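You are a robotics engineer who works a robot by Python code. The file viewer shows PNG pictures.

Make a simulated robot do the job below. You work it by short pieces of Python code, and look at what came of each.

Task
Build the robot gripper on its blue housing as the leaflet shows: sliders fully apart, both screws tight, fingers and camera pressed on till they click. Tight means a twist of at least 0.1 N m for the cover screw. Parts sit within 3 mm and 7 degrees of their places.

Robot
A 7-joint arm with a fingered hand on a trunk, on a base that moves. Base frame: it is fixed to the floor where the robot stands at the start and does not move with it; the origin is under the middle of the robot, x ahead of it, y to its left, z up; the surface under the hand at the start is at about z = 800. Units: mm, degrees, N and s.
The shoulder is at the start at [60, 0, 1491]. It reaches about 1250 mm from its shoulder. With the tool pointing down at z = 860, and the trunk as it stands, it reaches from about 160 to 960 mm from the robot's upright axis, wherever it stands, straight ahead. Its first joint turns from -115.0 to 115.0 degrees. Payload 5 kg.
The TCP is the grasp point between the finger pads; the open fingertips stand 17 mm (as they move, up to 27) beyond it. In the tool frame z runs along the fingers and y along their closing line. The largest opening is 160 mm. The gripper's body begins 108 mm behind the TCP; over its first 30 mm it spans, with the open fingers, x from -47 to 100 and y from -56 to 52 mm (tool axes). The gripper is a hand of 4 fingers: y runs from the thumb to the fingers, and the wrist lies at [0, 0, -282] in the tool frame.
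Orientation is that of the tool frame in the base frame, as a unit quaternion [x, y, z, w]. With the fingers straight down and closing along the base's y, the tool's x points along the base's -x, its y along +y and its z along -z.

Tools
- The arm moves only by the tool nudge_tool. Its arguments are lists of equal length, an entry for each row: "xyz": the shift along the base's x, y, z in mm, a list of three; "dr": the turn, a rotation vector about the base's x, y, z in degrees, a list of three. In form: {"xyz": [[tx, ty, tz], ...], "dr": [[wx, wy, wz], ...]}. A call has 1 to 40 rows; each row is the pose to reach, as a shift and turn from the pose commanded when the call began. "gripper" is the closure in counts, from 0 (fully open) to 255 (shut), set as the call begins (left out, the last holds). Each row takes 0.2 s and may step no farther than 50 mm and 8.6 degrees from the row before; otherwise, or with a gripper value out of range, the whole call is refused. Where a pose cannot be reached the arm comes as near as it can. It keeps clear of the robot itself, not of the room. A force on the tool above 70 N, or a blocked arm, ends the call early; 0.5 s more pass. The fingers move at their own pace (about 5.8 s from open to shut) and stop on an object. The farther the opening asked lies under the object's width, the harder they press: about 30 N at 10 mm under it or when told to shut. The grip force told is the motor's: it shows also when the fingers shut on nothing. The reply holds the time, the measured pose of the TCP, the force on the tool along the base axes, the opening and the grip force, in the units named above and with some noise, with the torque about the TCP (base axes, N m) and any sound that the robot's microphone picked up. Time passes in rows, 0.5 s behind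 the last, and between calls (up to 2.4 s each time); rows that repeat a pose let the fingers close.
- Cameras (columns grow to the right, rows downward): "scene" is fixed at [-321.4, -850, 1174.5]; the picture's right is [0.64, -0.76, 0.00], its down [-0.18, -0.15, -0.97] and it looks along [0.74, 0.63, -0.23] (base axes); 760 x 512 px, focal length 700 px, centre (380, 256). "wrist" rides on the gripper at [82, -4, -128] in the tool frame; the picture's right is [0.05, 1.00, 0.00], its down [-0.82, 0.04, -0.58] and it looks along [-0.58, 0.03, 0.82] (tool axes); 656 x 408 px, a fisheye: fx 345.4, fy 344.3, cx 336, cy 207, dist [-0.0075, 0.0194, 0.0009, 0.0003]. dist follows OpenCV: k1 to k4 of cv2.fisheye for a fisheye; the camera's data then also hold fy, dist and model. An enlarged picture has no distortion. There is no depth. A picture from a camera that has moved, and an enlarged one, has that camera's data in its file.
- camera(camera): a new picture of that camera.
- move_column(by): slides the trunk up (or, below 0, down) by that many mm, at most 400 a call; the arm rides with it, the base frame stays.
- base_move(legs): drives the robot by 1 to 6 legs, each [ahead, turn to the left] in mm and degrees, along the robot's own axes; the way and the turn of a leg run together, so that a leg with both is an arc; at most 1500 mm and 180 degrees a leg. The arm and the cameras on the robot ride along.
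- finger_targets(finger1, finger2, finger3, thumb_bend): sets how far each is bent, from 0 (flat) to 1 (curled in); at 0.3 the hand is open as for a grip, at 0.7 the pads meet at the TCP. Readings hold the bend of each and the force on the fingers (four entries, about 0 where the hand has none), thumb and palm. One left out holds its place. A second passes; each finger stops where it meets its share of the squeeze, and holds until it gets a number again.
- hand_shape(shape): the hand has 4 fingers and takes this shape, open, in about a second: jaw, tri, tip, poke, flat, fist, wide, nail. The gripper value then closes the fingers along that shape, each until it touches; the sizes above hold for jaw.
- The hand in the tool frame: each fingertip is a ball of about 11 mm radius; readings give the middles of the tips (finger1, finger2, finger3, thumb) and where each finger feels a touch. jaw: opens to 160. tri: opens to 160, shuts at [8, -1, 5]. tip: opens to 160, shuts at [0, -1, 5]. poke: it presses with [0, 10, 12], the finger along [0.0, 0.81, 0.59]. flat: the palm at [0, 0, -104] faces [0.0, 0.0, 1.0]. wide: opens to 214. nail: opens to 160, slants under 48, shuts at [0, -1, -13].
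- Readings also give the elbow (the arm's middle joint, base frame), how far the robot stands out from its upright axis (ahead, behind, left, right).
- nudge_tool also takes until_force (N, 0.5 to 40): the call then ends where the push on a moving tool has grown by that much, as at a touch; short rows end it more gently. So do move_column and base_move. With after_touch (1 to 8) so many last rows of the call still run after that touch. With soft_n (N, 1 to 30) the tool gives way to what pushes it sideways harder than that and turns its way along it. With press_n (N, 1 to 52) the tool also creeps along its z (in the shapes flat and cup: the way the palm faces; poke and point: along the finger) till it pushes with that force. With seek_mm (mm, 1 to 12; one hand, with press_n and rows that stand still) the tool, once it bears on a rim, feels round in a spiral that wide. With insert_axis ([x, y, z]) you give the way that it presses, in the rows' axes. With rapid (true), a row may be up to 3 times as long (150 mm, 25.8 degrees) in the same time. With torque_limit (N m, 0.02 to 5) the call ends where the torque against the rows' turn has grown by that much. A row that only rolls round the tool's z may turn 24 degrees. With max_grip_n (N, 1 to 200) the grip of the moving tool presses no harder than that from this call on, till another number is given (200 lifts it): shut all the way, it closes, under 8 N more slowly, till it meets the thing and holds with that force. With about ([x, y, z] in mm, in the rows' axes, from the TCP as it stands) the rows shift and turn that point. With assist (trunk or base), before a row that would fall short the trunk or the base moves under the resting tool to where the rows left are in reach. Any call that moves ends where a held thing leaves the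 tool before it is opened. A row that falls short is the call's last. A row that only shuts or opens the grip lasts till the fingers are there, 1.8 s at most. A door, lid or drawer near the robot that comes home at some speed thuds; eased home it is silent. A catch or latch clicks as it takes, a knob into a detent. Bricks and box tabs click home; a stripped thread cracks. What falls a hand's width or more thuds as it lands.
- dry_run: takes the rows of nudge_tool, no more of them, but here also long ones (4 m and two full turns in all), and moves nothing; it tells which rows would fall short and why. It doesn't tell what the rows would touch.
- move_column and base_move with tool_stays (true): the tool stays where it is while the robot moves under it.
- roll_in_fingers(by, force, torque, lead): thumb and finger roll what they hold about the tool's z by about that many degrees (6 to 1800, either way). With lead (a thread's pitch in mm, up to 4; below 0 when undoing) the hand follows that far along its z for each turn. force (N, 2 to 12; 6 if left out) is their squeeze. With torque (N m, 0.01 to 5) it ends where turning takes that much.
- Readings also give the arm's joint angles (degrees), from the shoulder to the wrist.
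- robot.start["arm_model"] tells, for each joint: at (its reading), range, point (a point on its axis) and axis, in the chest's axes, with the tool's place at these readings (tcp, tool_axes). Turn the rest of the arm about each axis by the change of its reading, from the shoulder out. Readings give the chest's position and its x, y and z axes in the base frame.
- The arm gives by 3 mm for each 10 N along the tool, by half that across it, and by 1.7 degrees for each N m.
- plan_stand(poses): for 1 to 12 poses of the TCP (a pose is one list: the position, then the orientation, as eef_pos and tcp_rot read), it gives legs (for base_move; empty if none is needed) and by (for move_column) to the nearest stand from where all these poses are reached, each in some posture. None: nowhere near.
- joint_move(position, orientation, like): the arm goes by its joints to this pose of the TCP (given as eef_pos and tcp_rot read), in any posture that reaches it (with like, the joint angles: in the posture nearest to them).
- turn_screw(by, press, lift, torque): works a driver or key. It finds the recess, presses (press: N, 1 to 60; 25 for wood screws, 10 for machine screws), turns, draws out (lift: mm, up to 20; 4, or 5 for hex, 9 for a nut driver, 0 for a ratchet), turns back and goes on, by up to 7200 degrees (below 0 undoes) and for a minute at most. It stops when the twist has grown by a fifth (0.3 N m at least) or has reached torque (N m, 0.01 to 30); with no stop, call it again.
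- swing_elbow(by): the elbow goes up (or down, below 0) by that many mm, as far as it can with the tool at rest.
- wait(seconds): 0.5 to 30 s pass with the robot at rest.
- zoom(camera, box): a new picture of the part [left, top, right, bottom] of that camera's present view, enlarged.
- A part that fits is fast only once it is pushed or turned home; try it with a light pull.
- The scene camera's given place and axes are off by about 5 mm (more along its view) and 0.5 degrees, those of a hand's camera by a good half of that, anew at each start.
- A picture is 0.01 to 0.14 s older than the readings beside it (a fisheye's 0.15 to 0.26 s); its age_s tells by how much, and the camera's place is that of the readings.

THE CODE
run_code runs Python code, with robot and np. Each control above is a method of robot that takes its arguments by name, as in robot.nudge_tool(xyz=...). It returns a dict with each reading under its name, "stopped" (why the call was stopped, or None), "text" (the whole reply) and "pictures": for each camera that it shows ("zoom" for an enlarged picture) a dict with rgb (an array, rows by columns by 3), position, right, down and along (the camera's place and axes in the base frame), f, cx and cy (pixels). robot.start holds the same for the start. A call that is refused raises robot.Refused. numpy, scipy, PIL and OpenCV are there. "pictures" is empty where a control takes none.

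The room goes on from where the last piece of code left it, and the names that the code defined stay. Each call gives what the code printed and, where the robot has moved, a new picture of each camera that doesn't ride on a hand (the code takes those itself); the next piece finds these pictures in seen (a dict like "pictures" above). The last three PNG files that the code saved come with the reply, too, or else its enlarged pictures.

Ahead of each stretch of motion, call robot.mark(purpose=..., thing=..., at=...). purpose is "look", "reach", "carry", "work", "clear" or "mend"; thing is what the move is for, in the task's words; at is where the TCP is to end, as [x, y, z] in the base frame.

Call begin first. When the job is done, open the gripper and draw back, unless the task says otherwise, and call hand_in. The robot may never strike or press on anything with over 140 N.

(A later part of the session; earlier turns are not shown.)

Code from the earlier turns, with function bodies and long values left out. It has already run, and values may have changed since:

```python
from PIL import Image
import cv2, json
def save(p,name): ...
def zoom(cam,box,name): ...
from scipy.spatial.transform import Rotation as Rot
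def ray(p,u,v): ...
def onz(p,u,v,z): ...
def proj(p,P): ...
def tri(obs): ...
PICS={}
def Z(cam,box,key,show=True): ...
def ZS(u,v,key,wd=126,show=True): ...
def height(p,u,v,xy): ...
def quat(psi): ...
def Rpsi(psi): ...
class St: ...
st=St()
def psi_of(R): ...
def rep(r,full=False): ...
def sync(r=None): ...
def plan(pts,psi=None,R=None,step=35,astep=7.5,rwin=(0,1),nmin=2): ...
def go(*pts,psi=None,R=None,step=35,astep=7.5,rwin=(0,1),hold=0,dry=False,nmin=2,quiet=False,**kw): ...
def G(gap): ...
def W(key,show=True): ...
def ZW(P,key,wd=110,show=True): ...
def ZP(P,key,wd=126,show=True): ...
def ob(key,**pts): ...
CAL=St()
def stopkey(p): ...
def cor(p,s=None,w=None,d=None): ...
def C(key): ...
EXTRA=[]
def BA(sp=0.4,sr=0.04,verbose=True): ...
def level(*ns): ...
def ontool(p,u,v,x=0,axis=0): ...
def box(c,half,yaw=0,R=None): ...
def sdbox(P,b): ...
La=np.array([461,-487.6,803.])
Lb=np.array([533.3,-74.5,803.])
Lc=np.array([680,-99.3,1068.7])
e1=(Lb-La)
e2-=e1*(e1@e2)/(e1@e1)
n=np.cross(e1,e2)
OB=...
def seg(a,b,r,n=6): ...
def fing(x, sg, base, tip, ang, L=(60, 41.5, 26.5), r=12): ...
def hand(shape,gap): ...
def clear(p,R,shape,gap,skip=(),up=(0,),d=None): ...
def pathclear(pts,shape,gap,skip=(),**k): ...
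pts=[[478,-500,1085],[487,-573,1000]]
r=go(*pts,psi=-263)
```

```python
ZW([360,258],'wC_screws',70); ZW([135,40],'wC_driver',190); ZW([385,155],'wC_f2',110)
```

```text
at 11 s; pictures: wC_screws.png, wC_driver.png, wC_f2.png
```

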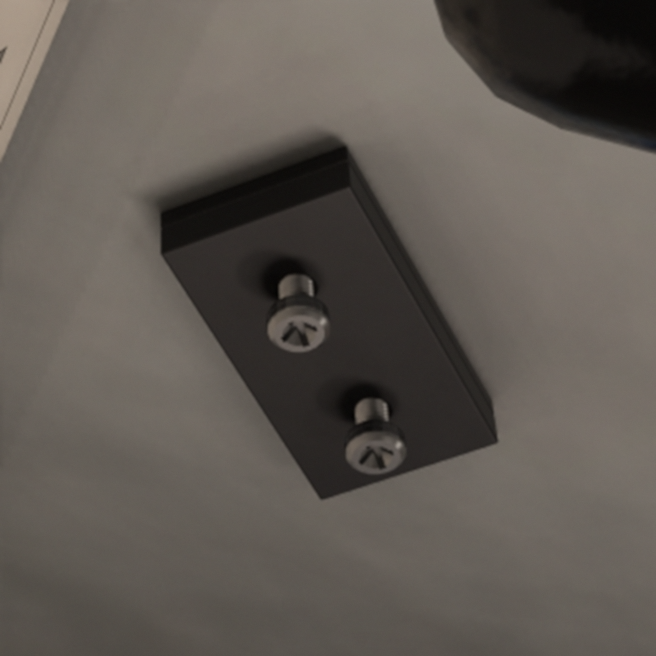

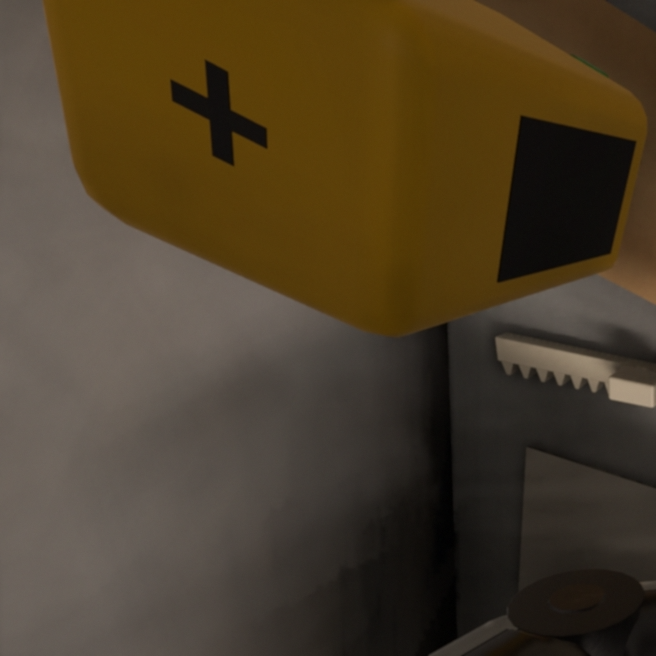

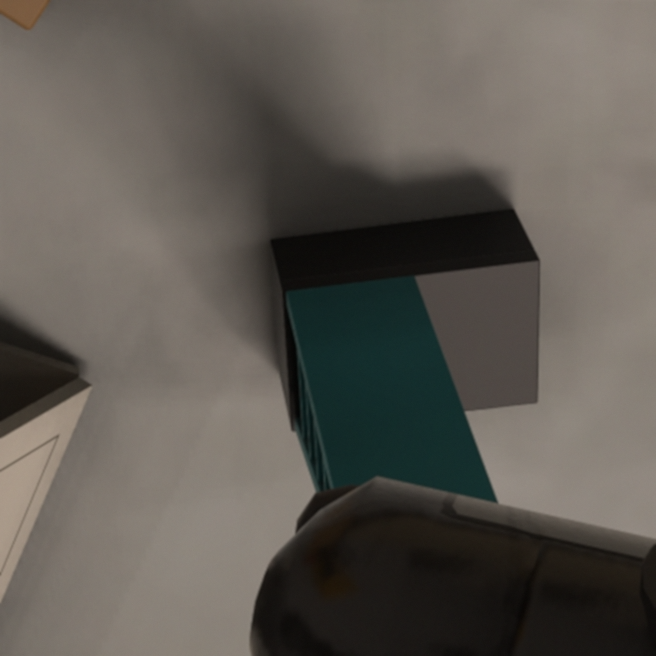

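```python
ob('wC_washer',washer=(326.5,356.5))
ob('wC_house',gear=(522,291),hBR=(332,471),hFR=(487,494),shaft=(348,562),holeB=(284,541.5),holeF=(407.5,562),pBR=(288,320),pBL=(201,446),pFR=(467,359),lens2=(75,424),lens1=(122,432))
ob('s_gear',pFR=(228,268))
ob('wC_screws',screw2=(299,331),screw1=(377,455),trayA=(322,499),trayB=(162,253),trayC=(349,185),trayD=(498,441))
ob('wC_driver',cross=(220,114),patchTL=(498,282),patchTR=(521,116),patchBR=(636,141),patchBL=(612,253))
ob('s_drivertop',cross=(686,287),patchTL=(569,412),patchTR=(675,432)); ob('s_driverbar',patchBL=(498,242),patchBR=(623,272))
ob('wB_driver',patchBL=(369,404),patchTL=(580,468),patchTR=(623,511),blkL=(114,404))
ob('wC_rack1',blkL=(612,321)); ob('s_block',blkL=(361,135))
ob('wC_f2',f2a=(539,260),f2b=(537,402),f2a0=(514,209)); ob('s_f2',f2a=(396,421),f2b=(285,405),f2a0=(391,500))
BA()
def axes(p): return np.stack([p['right'],p['down'],p['along']],1)
for k,c,ps in (('w0',[706.6,298,1171.2],0),('wA',[630,50,1150],-75),('wB',[490,-280,1130],-170),('wC',[487,-573,1000],-263)):
    p=PICS[k]; print(Rpsi(ps).inv().apply(p['position']-np.array(c)), np.round(Rpsi(ps).inv().apply(axes(p).T),4).tolist())
```

```text
scene [-9.12  3.48 -1.85  0.8  -0.03 -0.08] [1.61 3.29 1.96 0.11 0.09 0.07]
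wrist [ 2.68  2.24  0.22 -0.21 -0.21  0.18] [0.78 1.89 2.62 0.07 0.09 0.07]
rms 0.6150601345170771 [('wC_house', 'hFR', array([0.5, 3.6]))]
[ 502.  -654.  1126.5] [ 0.2  -0.06  0.68  0.02 -0.    0.06]
[ 570.  -260.  1257.7] [-0.25 -0.05 -0.82  0.   -0.   -0.14]
[ 605.2  127.4 1278.2] [ 0.2   0.07  0.11  0.   -0.    0.03]
[ 625.5  293.9 1297.9] [-0.11  0.02 -0.03  0.    0.01 -0.01]
blkL [ 536.47 -600.1   872.46] [0.75 0.62 3.21]
cross [ 576.65 -647.39 1028.73] [0.99 0.71 3.19]
f1tip [ 200.94 -513.42  914.64] [0.9  0.81 3.14]
f2a [ 391.17 -530.23  824.93] [0.58 0.6  3.19]
f2a0 [ 391.05 -530.28  803.33] [0.58 0.6  3.2 ]
f2b [ 382.66 -503.76  824.51] [0.56 0.57 3.19]
f2tip [ 420.8  -517.54  914.17] [0.66 0.61 3.17]
gear [ 255.44 -270.24  824.64] [0.6  0.53 3.21]
hBL [370.52 -62.53 891.64] [0.55 0.61 3.22]
hBR [ 346.62 -208.96  891.61] [0.56 0.6  3.22]
hFL [288.31 -48.98 891.61] [0.65 0.64 3.22]
hFR [ 264.52 -195.75  891.64] [0.64 0.64 3.22]
holeB [ 352.09 -134.94  891.64] [0.51 0.54 3.22]
holeF [ 282.26 -123.29  891.66] [0.63 0.65 3.22]
lens1 [ 435.82 -109.7   828.13] [0.46 0.57 3.28]
lens2 [ 463.29 -114.43  827.69] [0.42 0.55 3.28]
pBL [381.68 -69.81 810.35] [0.57 0.65 3.25]
pBR [ 359.52 -206.5   810.35] [0.52 0.53 3.25]
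pFL [274.64 -51.9  810.38] [0.73 0.75 3.25]
pFR [ 251.92 -189.14  810.83] [0.73 0.77 3.24]
patchBL [ 560.04 -629.37  934.58] [0.85 0.67 3.19]
patchBR [ 552.8  -654.14  934.71] [0.88 0.71 3.19]
patchTL [ 560.3  -629.03  998.69] [0.84 0.67 3.18]
patchTR [ 553.05 -653.67  998.52] [0.86 0.72 3.17]
r2end [678.69  17.12 803.86] [0.79 1.65 5.05]
r2p [714.38 -54.18 826.7 ] [1.04 2.32 5.08]
r2t0 [666.18   6.49 804.42] [0.7  1.73 5.08]
screw1 [ 403.88 -335.45  824.61] [0.43 0.43 3.22]
screw2 [ 423.84 -363.06  824.44] [0.44 0.43 3.22]
shaft [ 317.39 -128.69  896.35] [0.59 0.64 3.22]
trayA [ 408.01 -310.53  813.36] [0.43 0.42 3.22]
trayB [ 448.42 -367.05  813.36] [0.45 0.42 3.22]
trayC [ 419.7  -387.67  813.35] [0.46 0.43 3.22]
trayD [ 379.13 -331.16  813.32] [0.44 0.44 3.22]
washer [ 485.57 -572.92  816.41] [0.65 0.59 3.21]
[  81.1   -4.1 -126.7] [[0.0515, 0.9987, 0.0012], [-0.8147, 0.0427, -0.5783], [-0.5775, 0.0289, 0.8159]]
[  81.18   -3.92 -128.2 ] [[0.0504, 0.9987, 0.0016], [-0.8157, 0.0421, -0.5771], [-0.5764, 0.0279, 0.8168]]
[  82.26   -5.8  -127.7 ] [[0.0527, 0.9986, 0.0014], [-0.8133, 0.0437, -0.58], [-0.5793, 0.0294, 0.8146]]
[  82.22   -5.02 -126.5 ] [[0.0506, 0.9987, -0.0021], [-0.8132, 0.0399, -0.5804], [-0.5796, 0.0311, 0.8143]]
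at 11 s; pictures: none, as the robot has not moved
```

```python
EXTRA.append(lambda P:[(P['f2a0'][2]-800)/1.0]); BA(verbose=False); print(CAL.P['washer'])
r=go([485.6,-573,830],gripper=G(31),step=25,until_force=None) if False else go([485.6,-573,830],gripper=G(31),step=25)
print(r['fingertips'])
ZW([330,190],'wD_washer',150); ZP([486,-573,825],'sD_washer')
print(PICS['wD_washer']['position'])
```

```text
scene [-9.07  6.16 -1.41  0.79 -0.03 -0.07] [1.61 1.98 1.93 0.11 0.09 0.07]
wrist [ 2.65  0.53  2.53 -0.21 -0.21  0.18] [0.78 0.75 1.24 0.07 0.09 0.07]
rms 0.6177778601860725 [('wC_house', 'hFR', array([0.5, 3.6]))]
[ 502.  -654.  1126.5] [ 0.21 -0.09  0.65  0.02 -0.    0.06]
[ 570.  -260.  1257.7] [-0.28 -0.05 -0.84  0.    0.   -0.14]
[ 605.2  127.4 1278.2] [ 0.21  0.09  0.09  0.01 -0.01  0.03]
[ 625.5  293.9 1297.9] [-0.1   0.01 -0.03  0.    0.01 -0.01]
[ 485.59 -572.98  813.4 ]
t 13.7 pos [488.1, -575.3, 828.7] cmd [ 485.6 -573.   830. ] psi -262.9 zax [-0.001, 0.001, -1.0] F [-0.6, 0.5, -1.3] T [0.03, 0.03, -0.01] gap 29.5 grip 0.0 ff [0.1, 0.1, 0.0, 0.0, 0.0, 0.0] stop None {"joints allow a turn about the tool's z of": [90.0, -330.0]}
[[30.1, 124.4, -14.9], [-1.0, 26.2, -11.8], [-29.8, 123.7, -14.8], [0.0, -27.8, -13.6]]
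[ 502.6 -654.7  958.1]
at 14 s; pictures: scene, wD_washer.png, sD_washer.png
```

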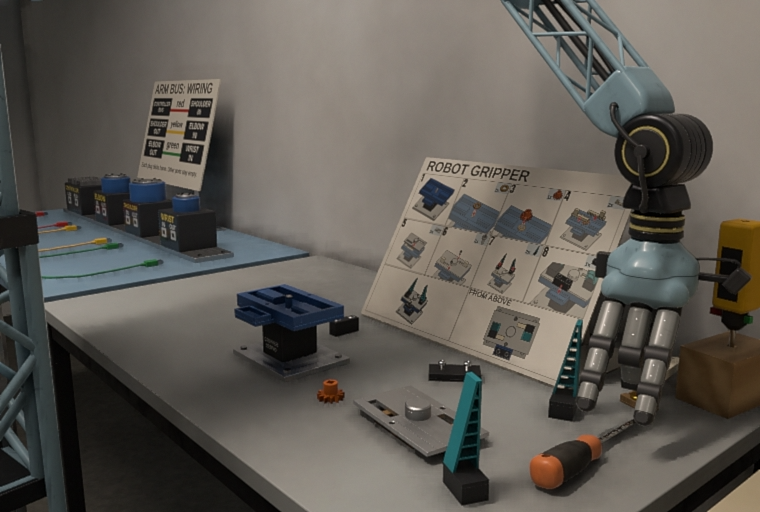

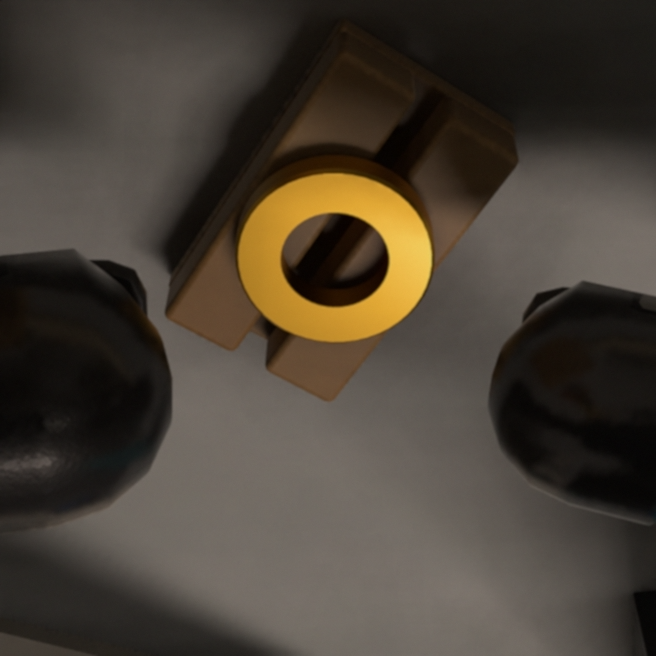

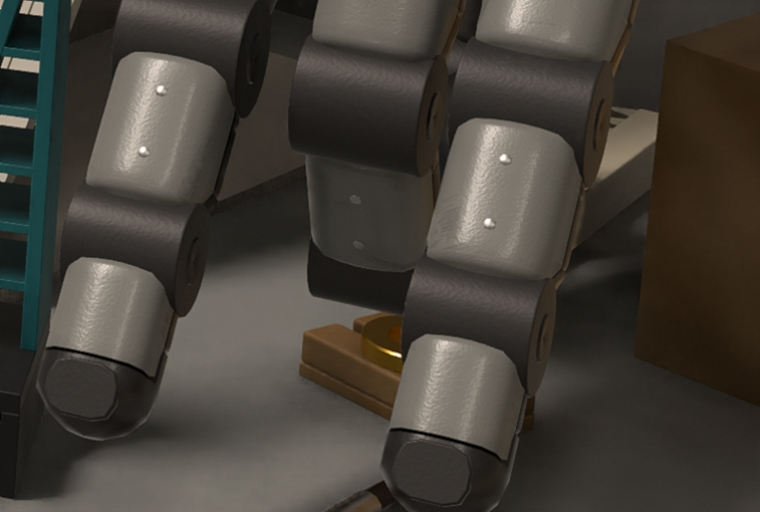

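```python
MC=np.array([[0.0515,0.9987,0.001],[-0.8152,0.0425,-0.5776],[-0.5768,0.029,0.8163]]).T; MC=Rot.from_matrix(MC).as_matrix(); TC=np.array([81.7,-4.4,-127.8])
def toolpose(key):
    p=PICS[key] if isinstance(key,str) else key
    R=Rot.from_matrix(axes(p)@MC.T); return np.array(p['position'])-R.apply(TC),R
def now(): return toolpose(robot.camera(camera='wrist')['pictures']['wrist'])
def CT(key):
    # the corrected wrist camera in the tool frame
    return cor(dict(PICS[key],position=TC,right=MC[:,0],down=MC[:,1],along=MC[:,2]),d={})
def plane(p,u,v,val,axis=2):
    o,d=ray(p,u,v); return o+d*(val-o[axis])/d[axis]
def draw(p,lines,name,sc=1,col=(0,255,0),gain=1.0):
    im=cv2.resize(np.clip(p['rgb']*gain,0,255).astype(np.uint8),None,fx=sc,fy=sc,interpolation=cv2.INTER_CUBIC)
    for L in lines:
        q=(proj(p,L)+0.5)*sc-0.5
        if len(q)==1: cv2.drawMarker(im,tuple(np.round(q[0]).astype(int)),col,cv2.MARKER_CROSS,9,1)
        else: cv2.polylines(im,[np.round(q*16).astype(np.int32)],False,col,1,cv2.LINE_AA,4)
    Image.fromarray(im).save(name)
def circ(c,r,R=None):
    t=np.linspace(0,2*np.pi,49); q=np.stack([r*np.cos(t),r*np.sin(t),0*t],1)
    return np.array(c)+(q if R is None else R.apply(q))
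def ball(p,c,r):
    d=np.array(c)-p['position']; return circ(c,r,Rot.align_vectors([d],[[0,0,1]])[0])
ob('wD_washer',washer=(335,259.5)); BA(verbose=False)
tp,tR=toolpose('wD_washer'); print(tp,tR.as_matrix()[:,2],CAL.P['washer'],tR.inv().apply(onz(C('wD_washer'),335,259.5,CAL.P['washer'][2])-tp))
p=C('wD_washer'); z=CAL.P['washer'][2]; print('OD',np.linalg.norm(onz(p,238,258,z)-onz(p,432,258,z)),'ID',np.linalg.norm(onz(p,281,259,z)-onz(p,389,259,z)))
p=C('s_washer'); c=CAL.P['washer']; draw(p,[circ(c,12),circ(c-[0,0,4],12),circ(c,6.6)],'b.png')
p=CT('wD_washer'); ft=st.last['fingertips']
print(plane(p,147,300,-2),plane(p,135,270,-2),plane(p,522,322,-1),plane(p,535,294,-1))
draw(p,[ball(p,ft[1],11),ball(p,ft[3],12),circ([0,0,-3],12),[[0,0,-3]]],'a.png',gain=1.5)
```

```text
scene [-7.11  6.53 -1.13  0.82 -0.12 -0.08] [1.7  1.97 1.74 0.11 0.09 0.07]
wrist [ 3.19  0.27  2.35 -0.2  -0.2   0.07] [0.77 0.74 1.2  0.07 0.09 0.07]
rms 0.606806629589926 [('wC_house', 'hFR', array([0.6, 3.8]))]
[ 502.  -654.  1126.5] [ 1.31  0.22  0.79  0.03 -0.02  0.05]
[ 502.6 -654.7  958.1] [-0.72 -0.3  -0.11 -0.01  0.01  0.01]
[ 570.  -260.  1257.7] [-0.2  -0.   -0.69  0.   -0.01 -0.17]
[ 605.2  127.4 1278.2] [ 0.2   0.03  0.09  0.   -0.01  0.03]
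[ 625.5  293.9 1297.9] [-0.12  0.02 -0.04  0.    0.01 -0.01]
[ 487.81 -574.03  830.42] [-0.  0. -1.] [ 486.6  -572.92  813.42] [-1.27  0.92 17.  ]
OD 21.930619649020024 ID 12.214421930594355
[  3.73 -18.65  -2.  ] [  7.13 -19.72  -2.  ] [ 2.41 19.28 -1.  ] [ 5.78 20.21 -1.  ]
at 14 s; pictures: b.png, a.png
```

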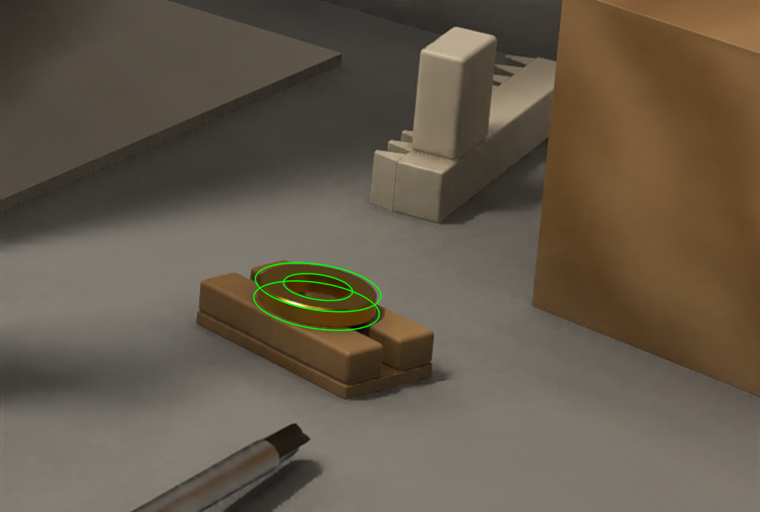

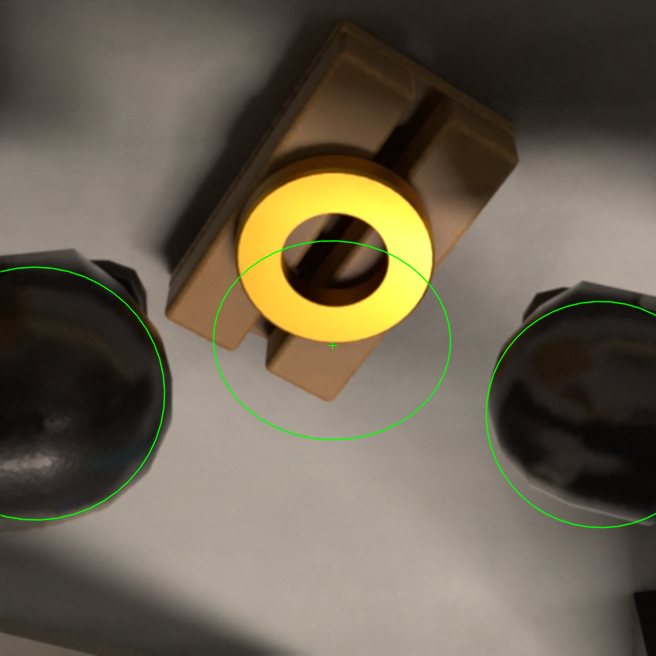

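```python
def rel(*ds,**k): return go(*[st.p+np.array(d,float) for d in ds],**k)
r=rel([-0.85,1.8,-13],gripper=G(22),step=5)
ZW([330,195],'wE_washer',130); print(toolpose('wE_washer')[0],r['fingertips'])
```

```text
t 14.8 pos [486.0, -572.6, 817.3] cmd [ 484.75 -571.2   817.  ] psi -262.9 zax [-0.001, 0.001, -1.0] F [1.1, -0.3, 0.3] T [0.0, 0.01, -0.02] gap 22.0 grip 0.1 ff [0.0, 0.0, 0.0, 0.1, 0.0, 0.1] stop None {"joints allow a turn about the tool's z of": [90.0, -330.0]}
[ 484.98 -570.53  817.27] [[29.9, 124.2, -14.8], [-0.3, 21.3, -12.1], [-30.2, 125.0, -15.2], [-0.3, -24.9, -13.7]]
at 15 s; pictures: scene, wE_washer.png
```

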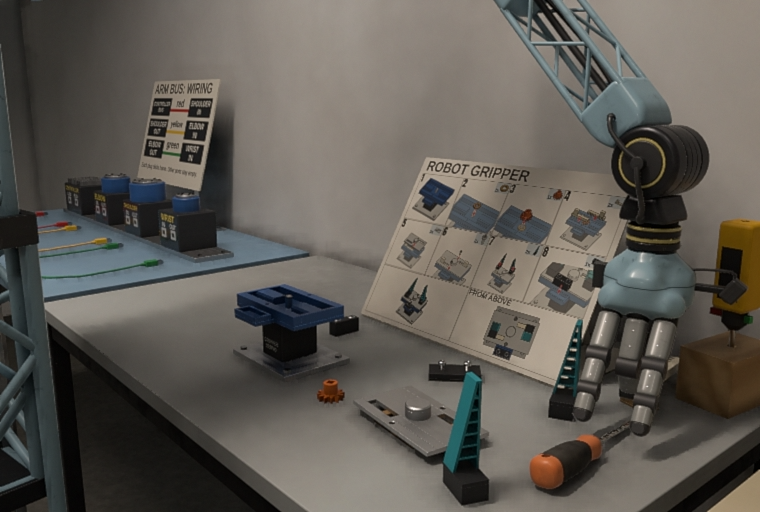

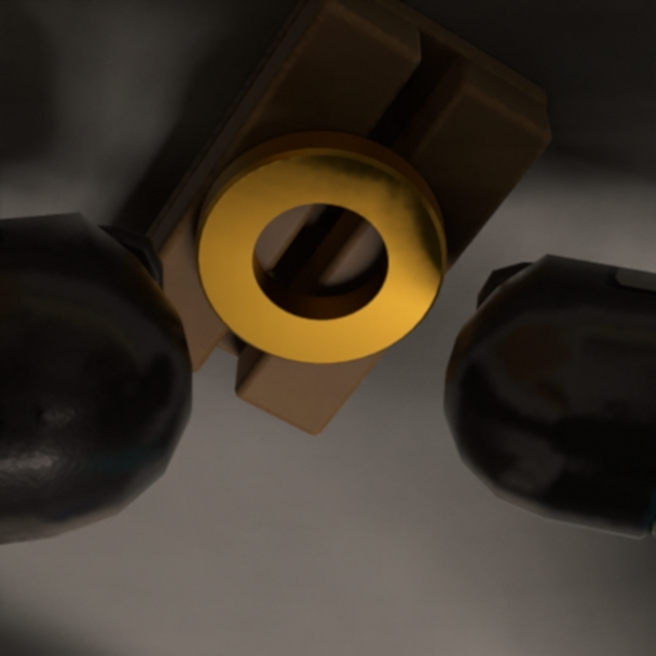

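```python
tp,tR=toolpose('wE_washer'); p=CT('wE_washer')
z=tp[2]-813.42
a=[plane(p,*q,z) for q in [(252,259),(388,263),(322,203),(318,320)]]; print(np.mean(a,0),np.linalg.norm(plane(p,198,254,z)-plane(p,443,262,z)))
print(plane(p,163,275,0),plane(p,150,237,0),plane(p,476,300,0),plane(p,492,269,0))
ft=st.last['fingertips']
draw(p,[ball(p,ft[1],11),ball(p,ft[3],12),circ([0,0,z],11),[[0,0,z]]],'a.png',gain=1.8)
ZP([486,-573,825],'sE_washer')
```

```text
[ 1.69 -1.21  3.85] 21.91459571351859
[  2.   -14.86   0.  ] [  5.78 -15.91   0.  ] [ 0.8  12.68  0.  ] [ 4.05 13.79  0.  ]
at 15 s; pictures: a.png, sE_washer.png
```

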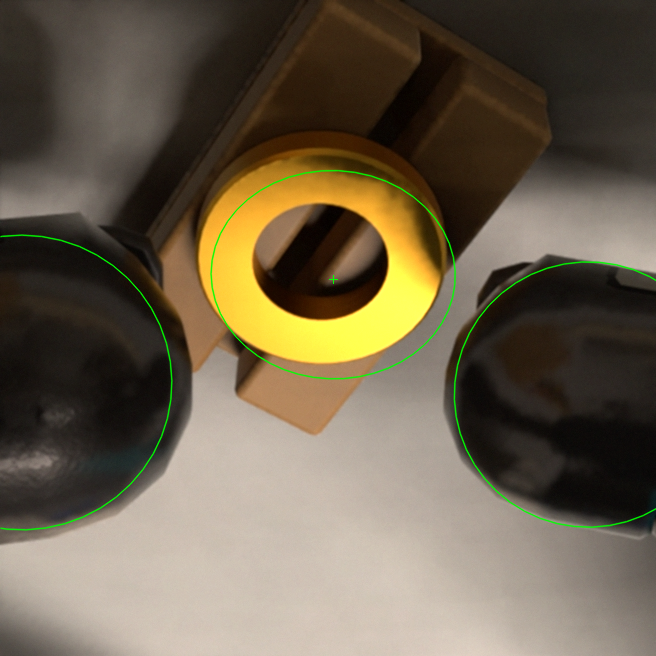

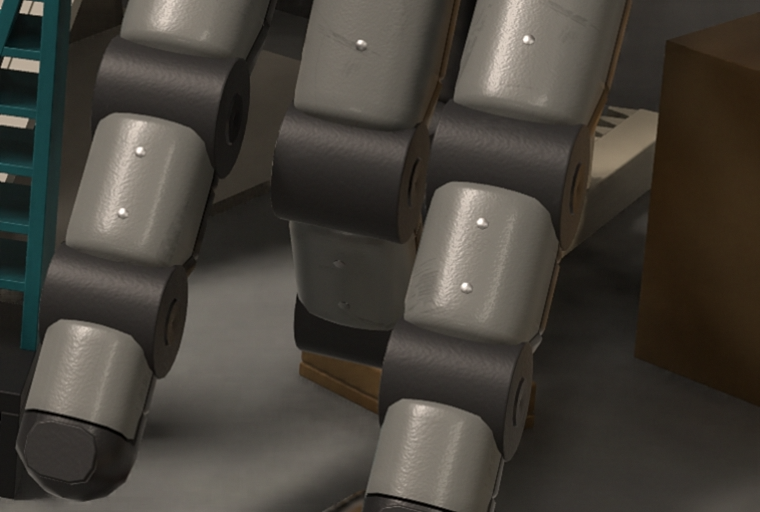

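```python
r=rel([0.2,-1.5,-3],[0.2,-1.5,-9.5],step=1.5,until_force=2.5)
ZW([330,195],'wF_washer',130); print(toolpose('wF_washer')[0],r['fingertips'])
```

```text
t 17.0 pos [487.1, -574.4, 808.3] cmd [ 484.95 -572.7   807.5 ] psi -262.9 zax [-0.001, 0.001, -1.0] F [0.2, 0.5, 0.9] T [0.02, -0.02, 0.03] gap 21.9 grip 0.0 ff [0.1, 0.1, 0.1, 0.1, 0.9, 0.0] stop None {'touch': [None, None, None, [-2.7, -14.4, -2.6]], "joints allow a turn about the tool's z of": [90.0, -330.0]}
[ 484.52 -572.87  808.92] [[29.9, 124.2, -14.8], [-0.3, 21.3, -12.1], [-30.2, 125.0, -15.2], [-0.3, -24.9, -13.7]]
at 17 s; pictures: scene, wF_washer.png
```

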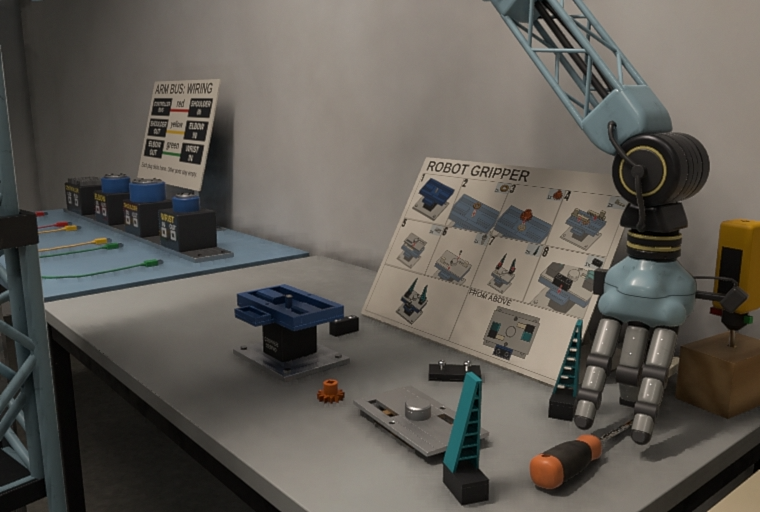

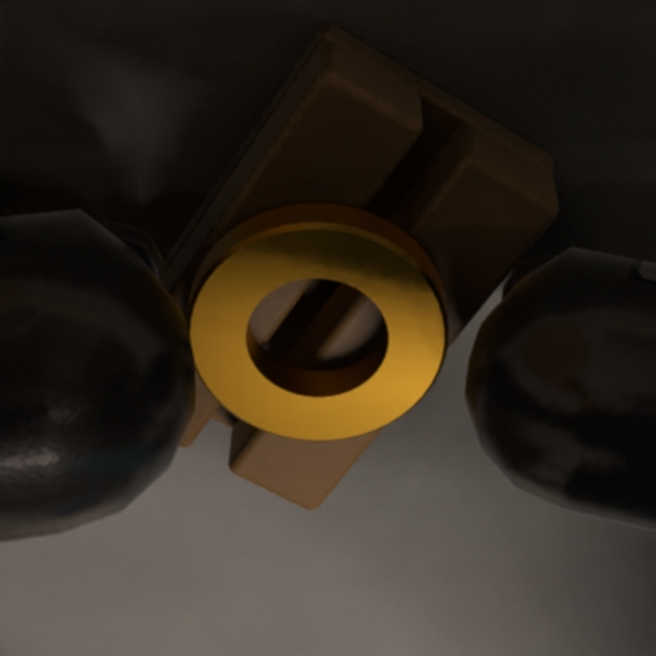

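```python
r=rel([0.8,0,2.3],step=2); print(now()[0])
```

```text
t 17.6 pos [485.4, -575.4, 809.4] cmd [ 485.75 -572.7   809.8 ] psi -262.9 zax [-0.001, 0.001, -1.0] F [0.6, 0.1, 0.4] T [0.01, 0.05, -0.05] gap 21.7 grip 0.2 ff [0.0, 0.0, 0.0, 0.0, 0.1, 0.0] stop None {"joints allow a turn about the tool's z of": [90.0, -330.0]}
[ 485.77 -573.75  809.66]
at 18 s; pictures: scene
```

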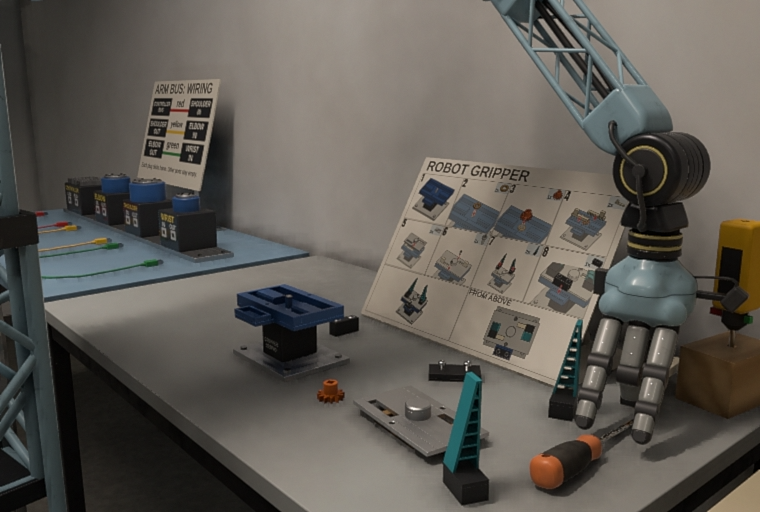

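```python
def grip(g,n=1,**k):
    r=robot.nudge_tool(xyz=[[0,0,0]]*n,dr=[[0,0,0]]*n,gripper=g,**k); rep(r); print(r['fingertips']); return r
r=grip(255,max_grip_n=5)
p=ZW([330,195],'wG_washer',130,False); draw(p,[],'a.png',gain=1.8); print(toolpose(p)[0])
```

```text
t 18.7 pos [486.9, -572.4, 809.4] cmd [ 485.75 -572.7   809.8 ] psi -262.9 zax [-0.001, 0.001, -1.0] F [0.2, 1.1, -0.9] T [0.01, 0.02, -0.01] gap 15.3 grip 4.6 ff [0.0, 3.9, 0.1, 0.1, 3.8, 0.1] stop None {'mean force': [0.19, 0.03, 0.4], 'touch': [None, [-1.6, 10.3, -2.3], None, [-3.2, -12.7, -1.9]], "joints allow a turn about the tool's z of": [90.0, -330.0]}
[[30.6, 116.8, -8.4], [-0.1, 17.4, -12.0], [-29.7, 117.8, -8.8], [-0.4, -21.3, -13.7]]
[ 486.53 -574.04  810.41]
at 19 s; pictures: scene, a.png
```

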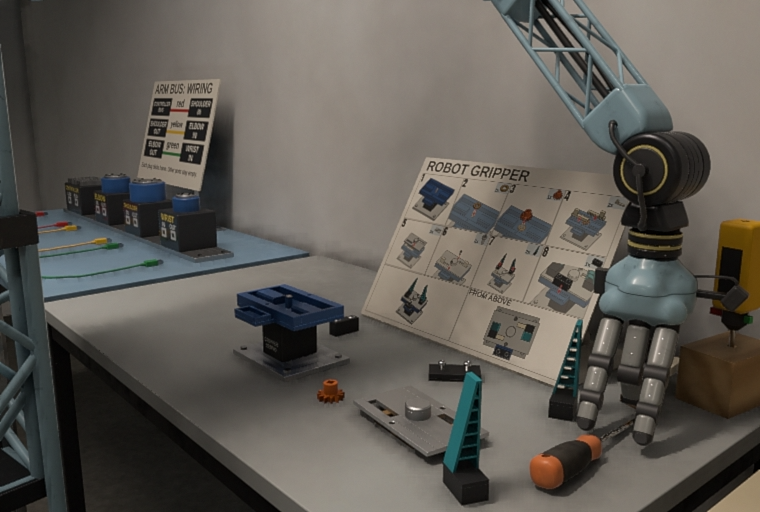

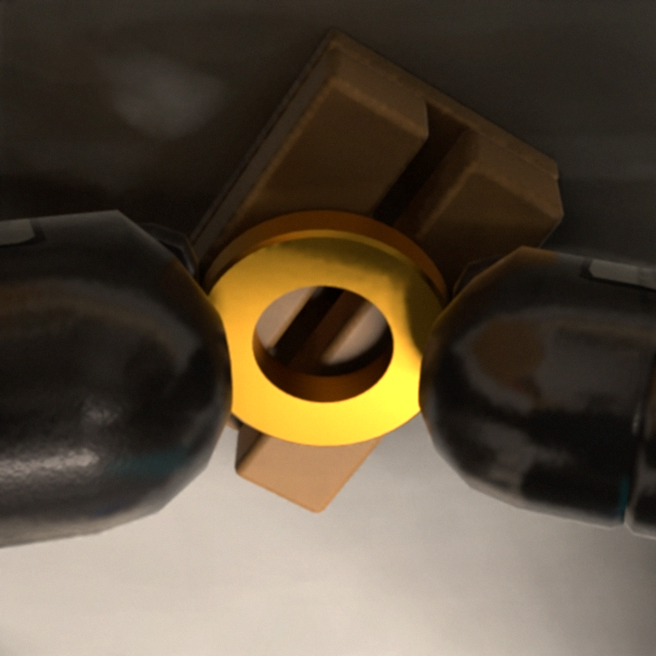

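```python
_Z=Z
def Z(cam,box,key,show=True):
    p=_Z(cam,box,key,show); p['cmd']=st.p.copy(); p['cmdR']=st.R; return p
robot.mark(purpose='carry',thing='washer',at=[317,-129,888])
r=rel([0,0,24],step=8)
p=ZW([330,195],'wH_washer',130,False); draw(p,[],'a.png',gain=1.3)
if r['finger forces'][1]>2 and not r['stopped']:
    pts=[[485,-572,905],[455,-520,965],[385,-330,965]]
    print(pathclear(pts,'nail',15,psi=-270))
    r=go(*pts,psi=-270,step=30,rwin=(0.3,1)); W('wI')
```

```text
t 20.3 pos [486.8, -574.1, 833.8] cmd [ 485.75 -572.7   833.8 ] psi -262.9 zax [-0.001, 0.001, -1.0] F [0.0, 0.2, 0.3] T [0.01, 0.04, -0.03] gap 14.6 grip 5.0 ff [0.0, 3.9, 0.0, 0.0, 3.8, 0.1] stop None {'touch': [None, [-2.0, 9.3, -2.9], None, [-2.8, -12.5, -2.0]], "joints allow a turn about the tool's z of": [90.0, -330.0]}
[('f2', 12), ('sdriver', 12), ('block', 20), ('leaflet', 21)]
t 24.1 pos [385.4, -330.8, 965.1] cmd [ 385. -330.  965.] psi -270.0 zax [0.0, -0.0, -1.0] F [-0.6, 0.8, 0.1] T [0.0, -0.01, -0.02] gap 14.6 grip 5.1 ff [0.0, 3.9, 0.0, 0.0, 3.8, 0.0] stop None {'touch': [None, [-1.6, 9.5, -3.0], None, [-2.6, -12.0, -2.0]], "joints allow a turn about the tool's z of": [200.0, -240.0]}
at 24 s; pictures: scene, a.png, wI.png
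```

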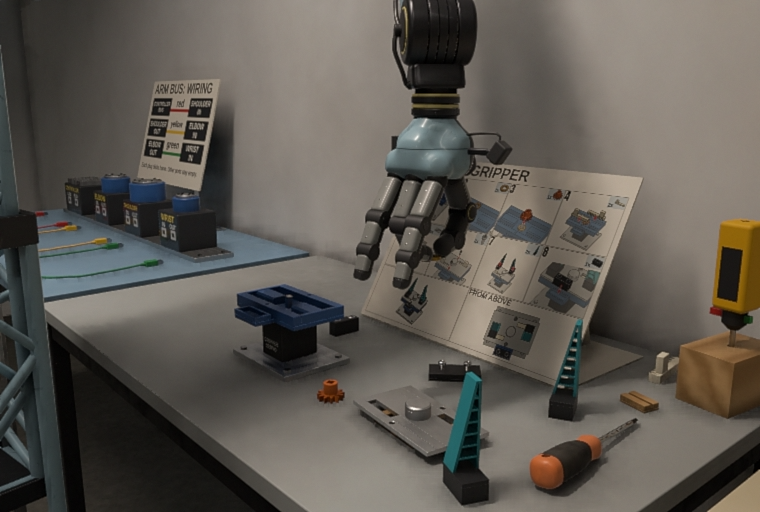

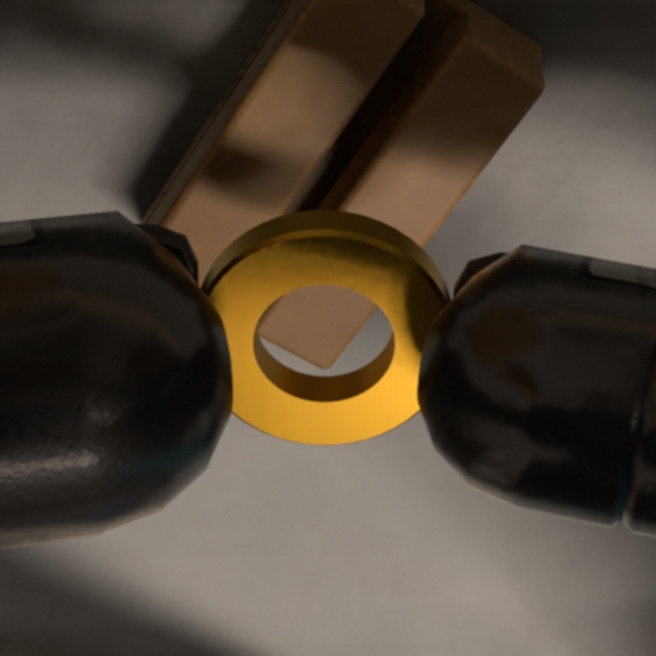

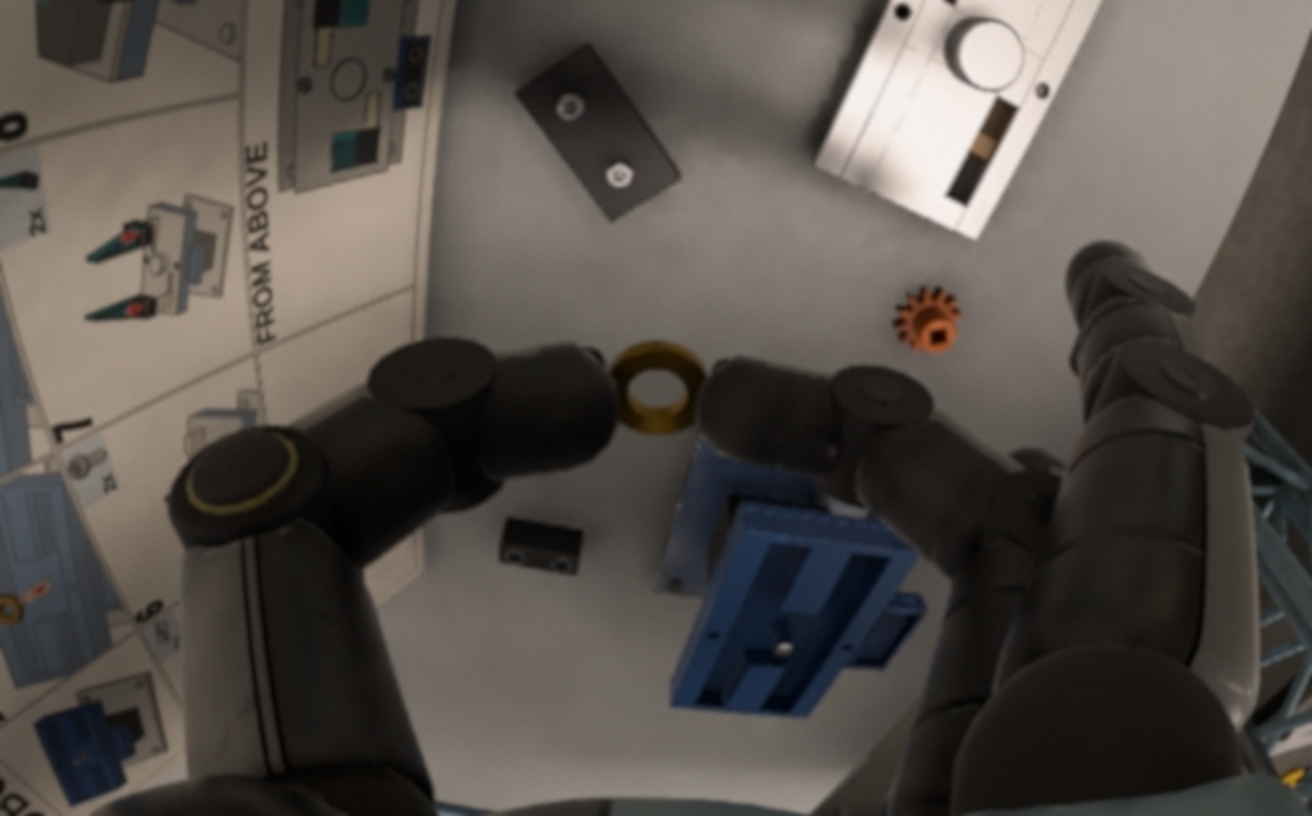

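```python
ZW([398,305],'wI_house',140); ZW([480,65],'wI_cover',150); ZW([464,160],'wI_gear',70); print(st.last['joint angles'])
```

```text
[10.3, 70.2, -36.7, 124.4, 104.7, 35.6, 47.8]
at 24 s; pictures: wI_house.png, wI_cover.png, wI_gear.png
```

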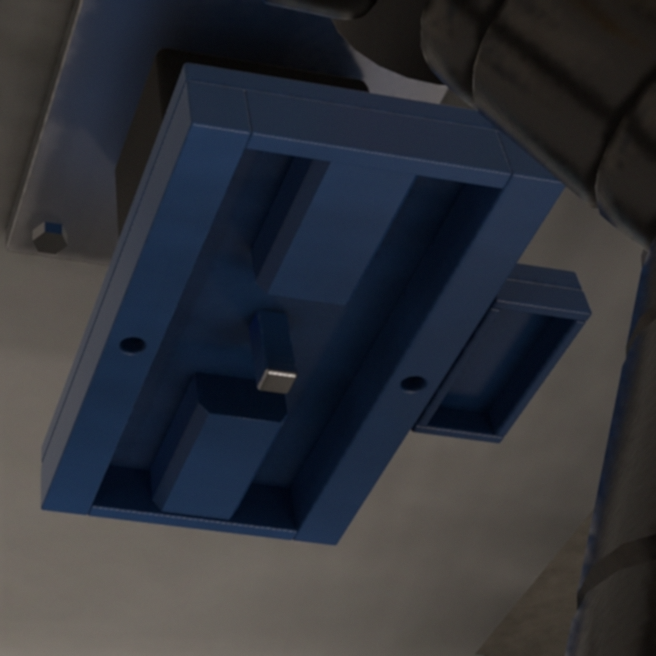

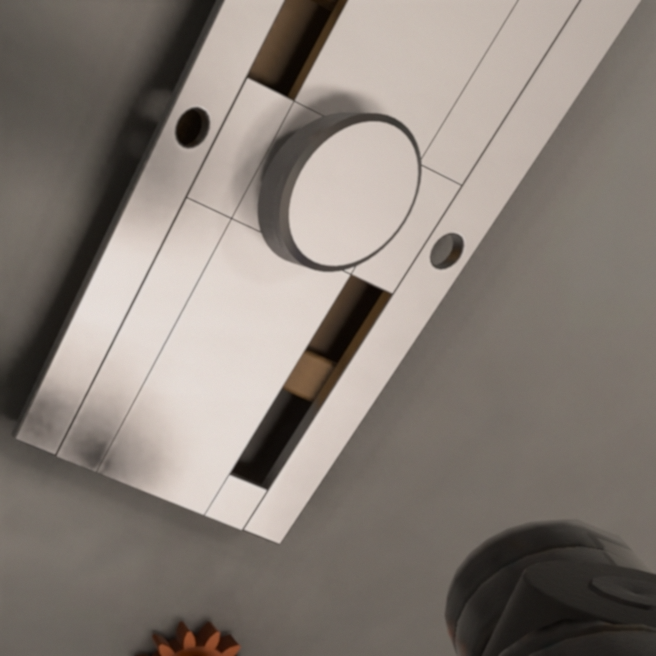

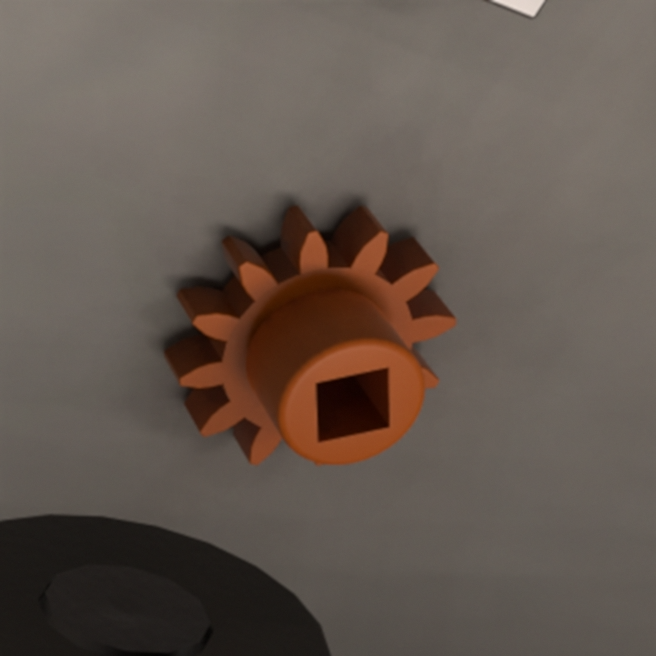

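```python
ZW([298,66],'wI_screws',100); ZW([175,50],'wI_leaf',100); ZP([385,-330,965],'sI_washer')
```

```text
at 24 s; pictures: wI_screws.png, wI_leaf.png, sI_washer.png
```

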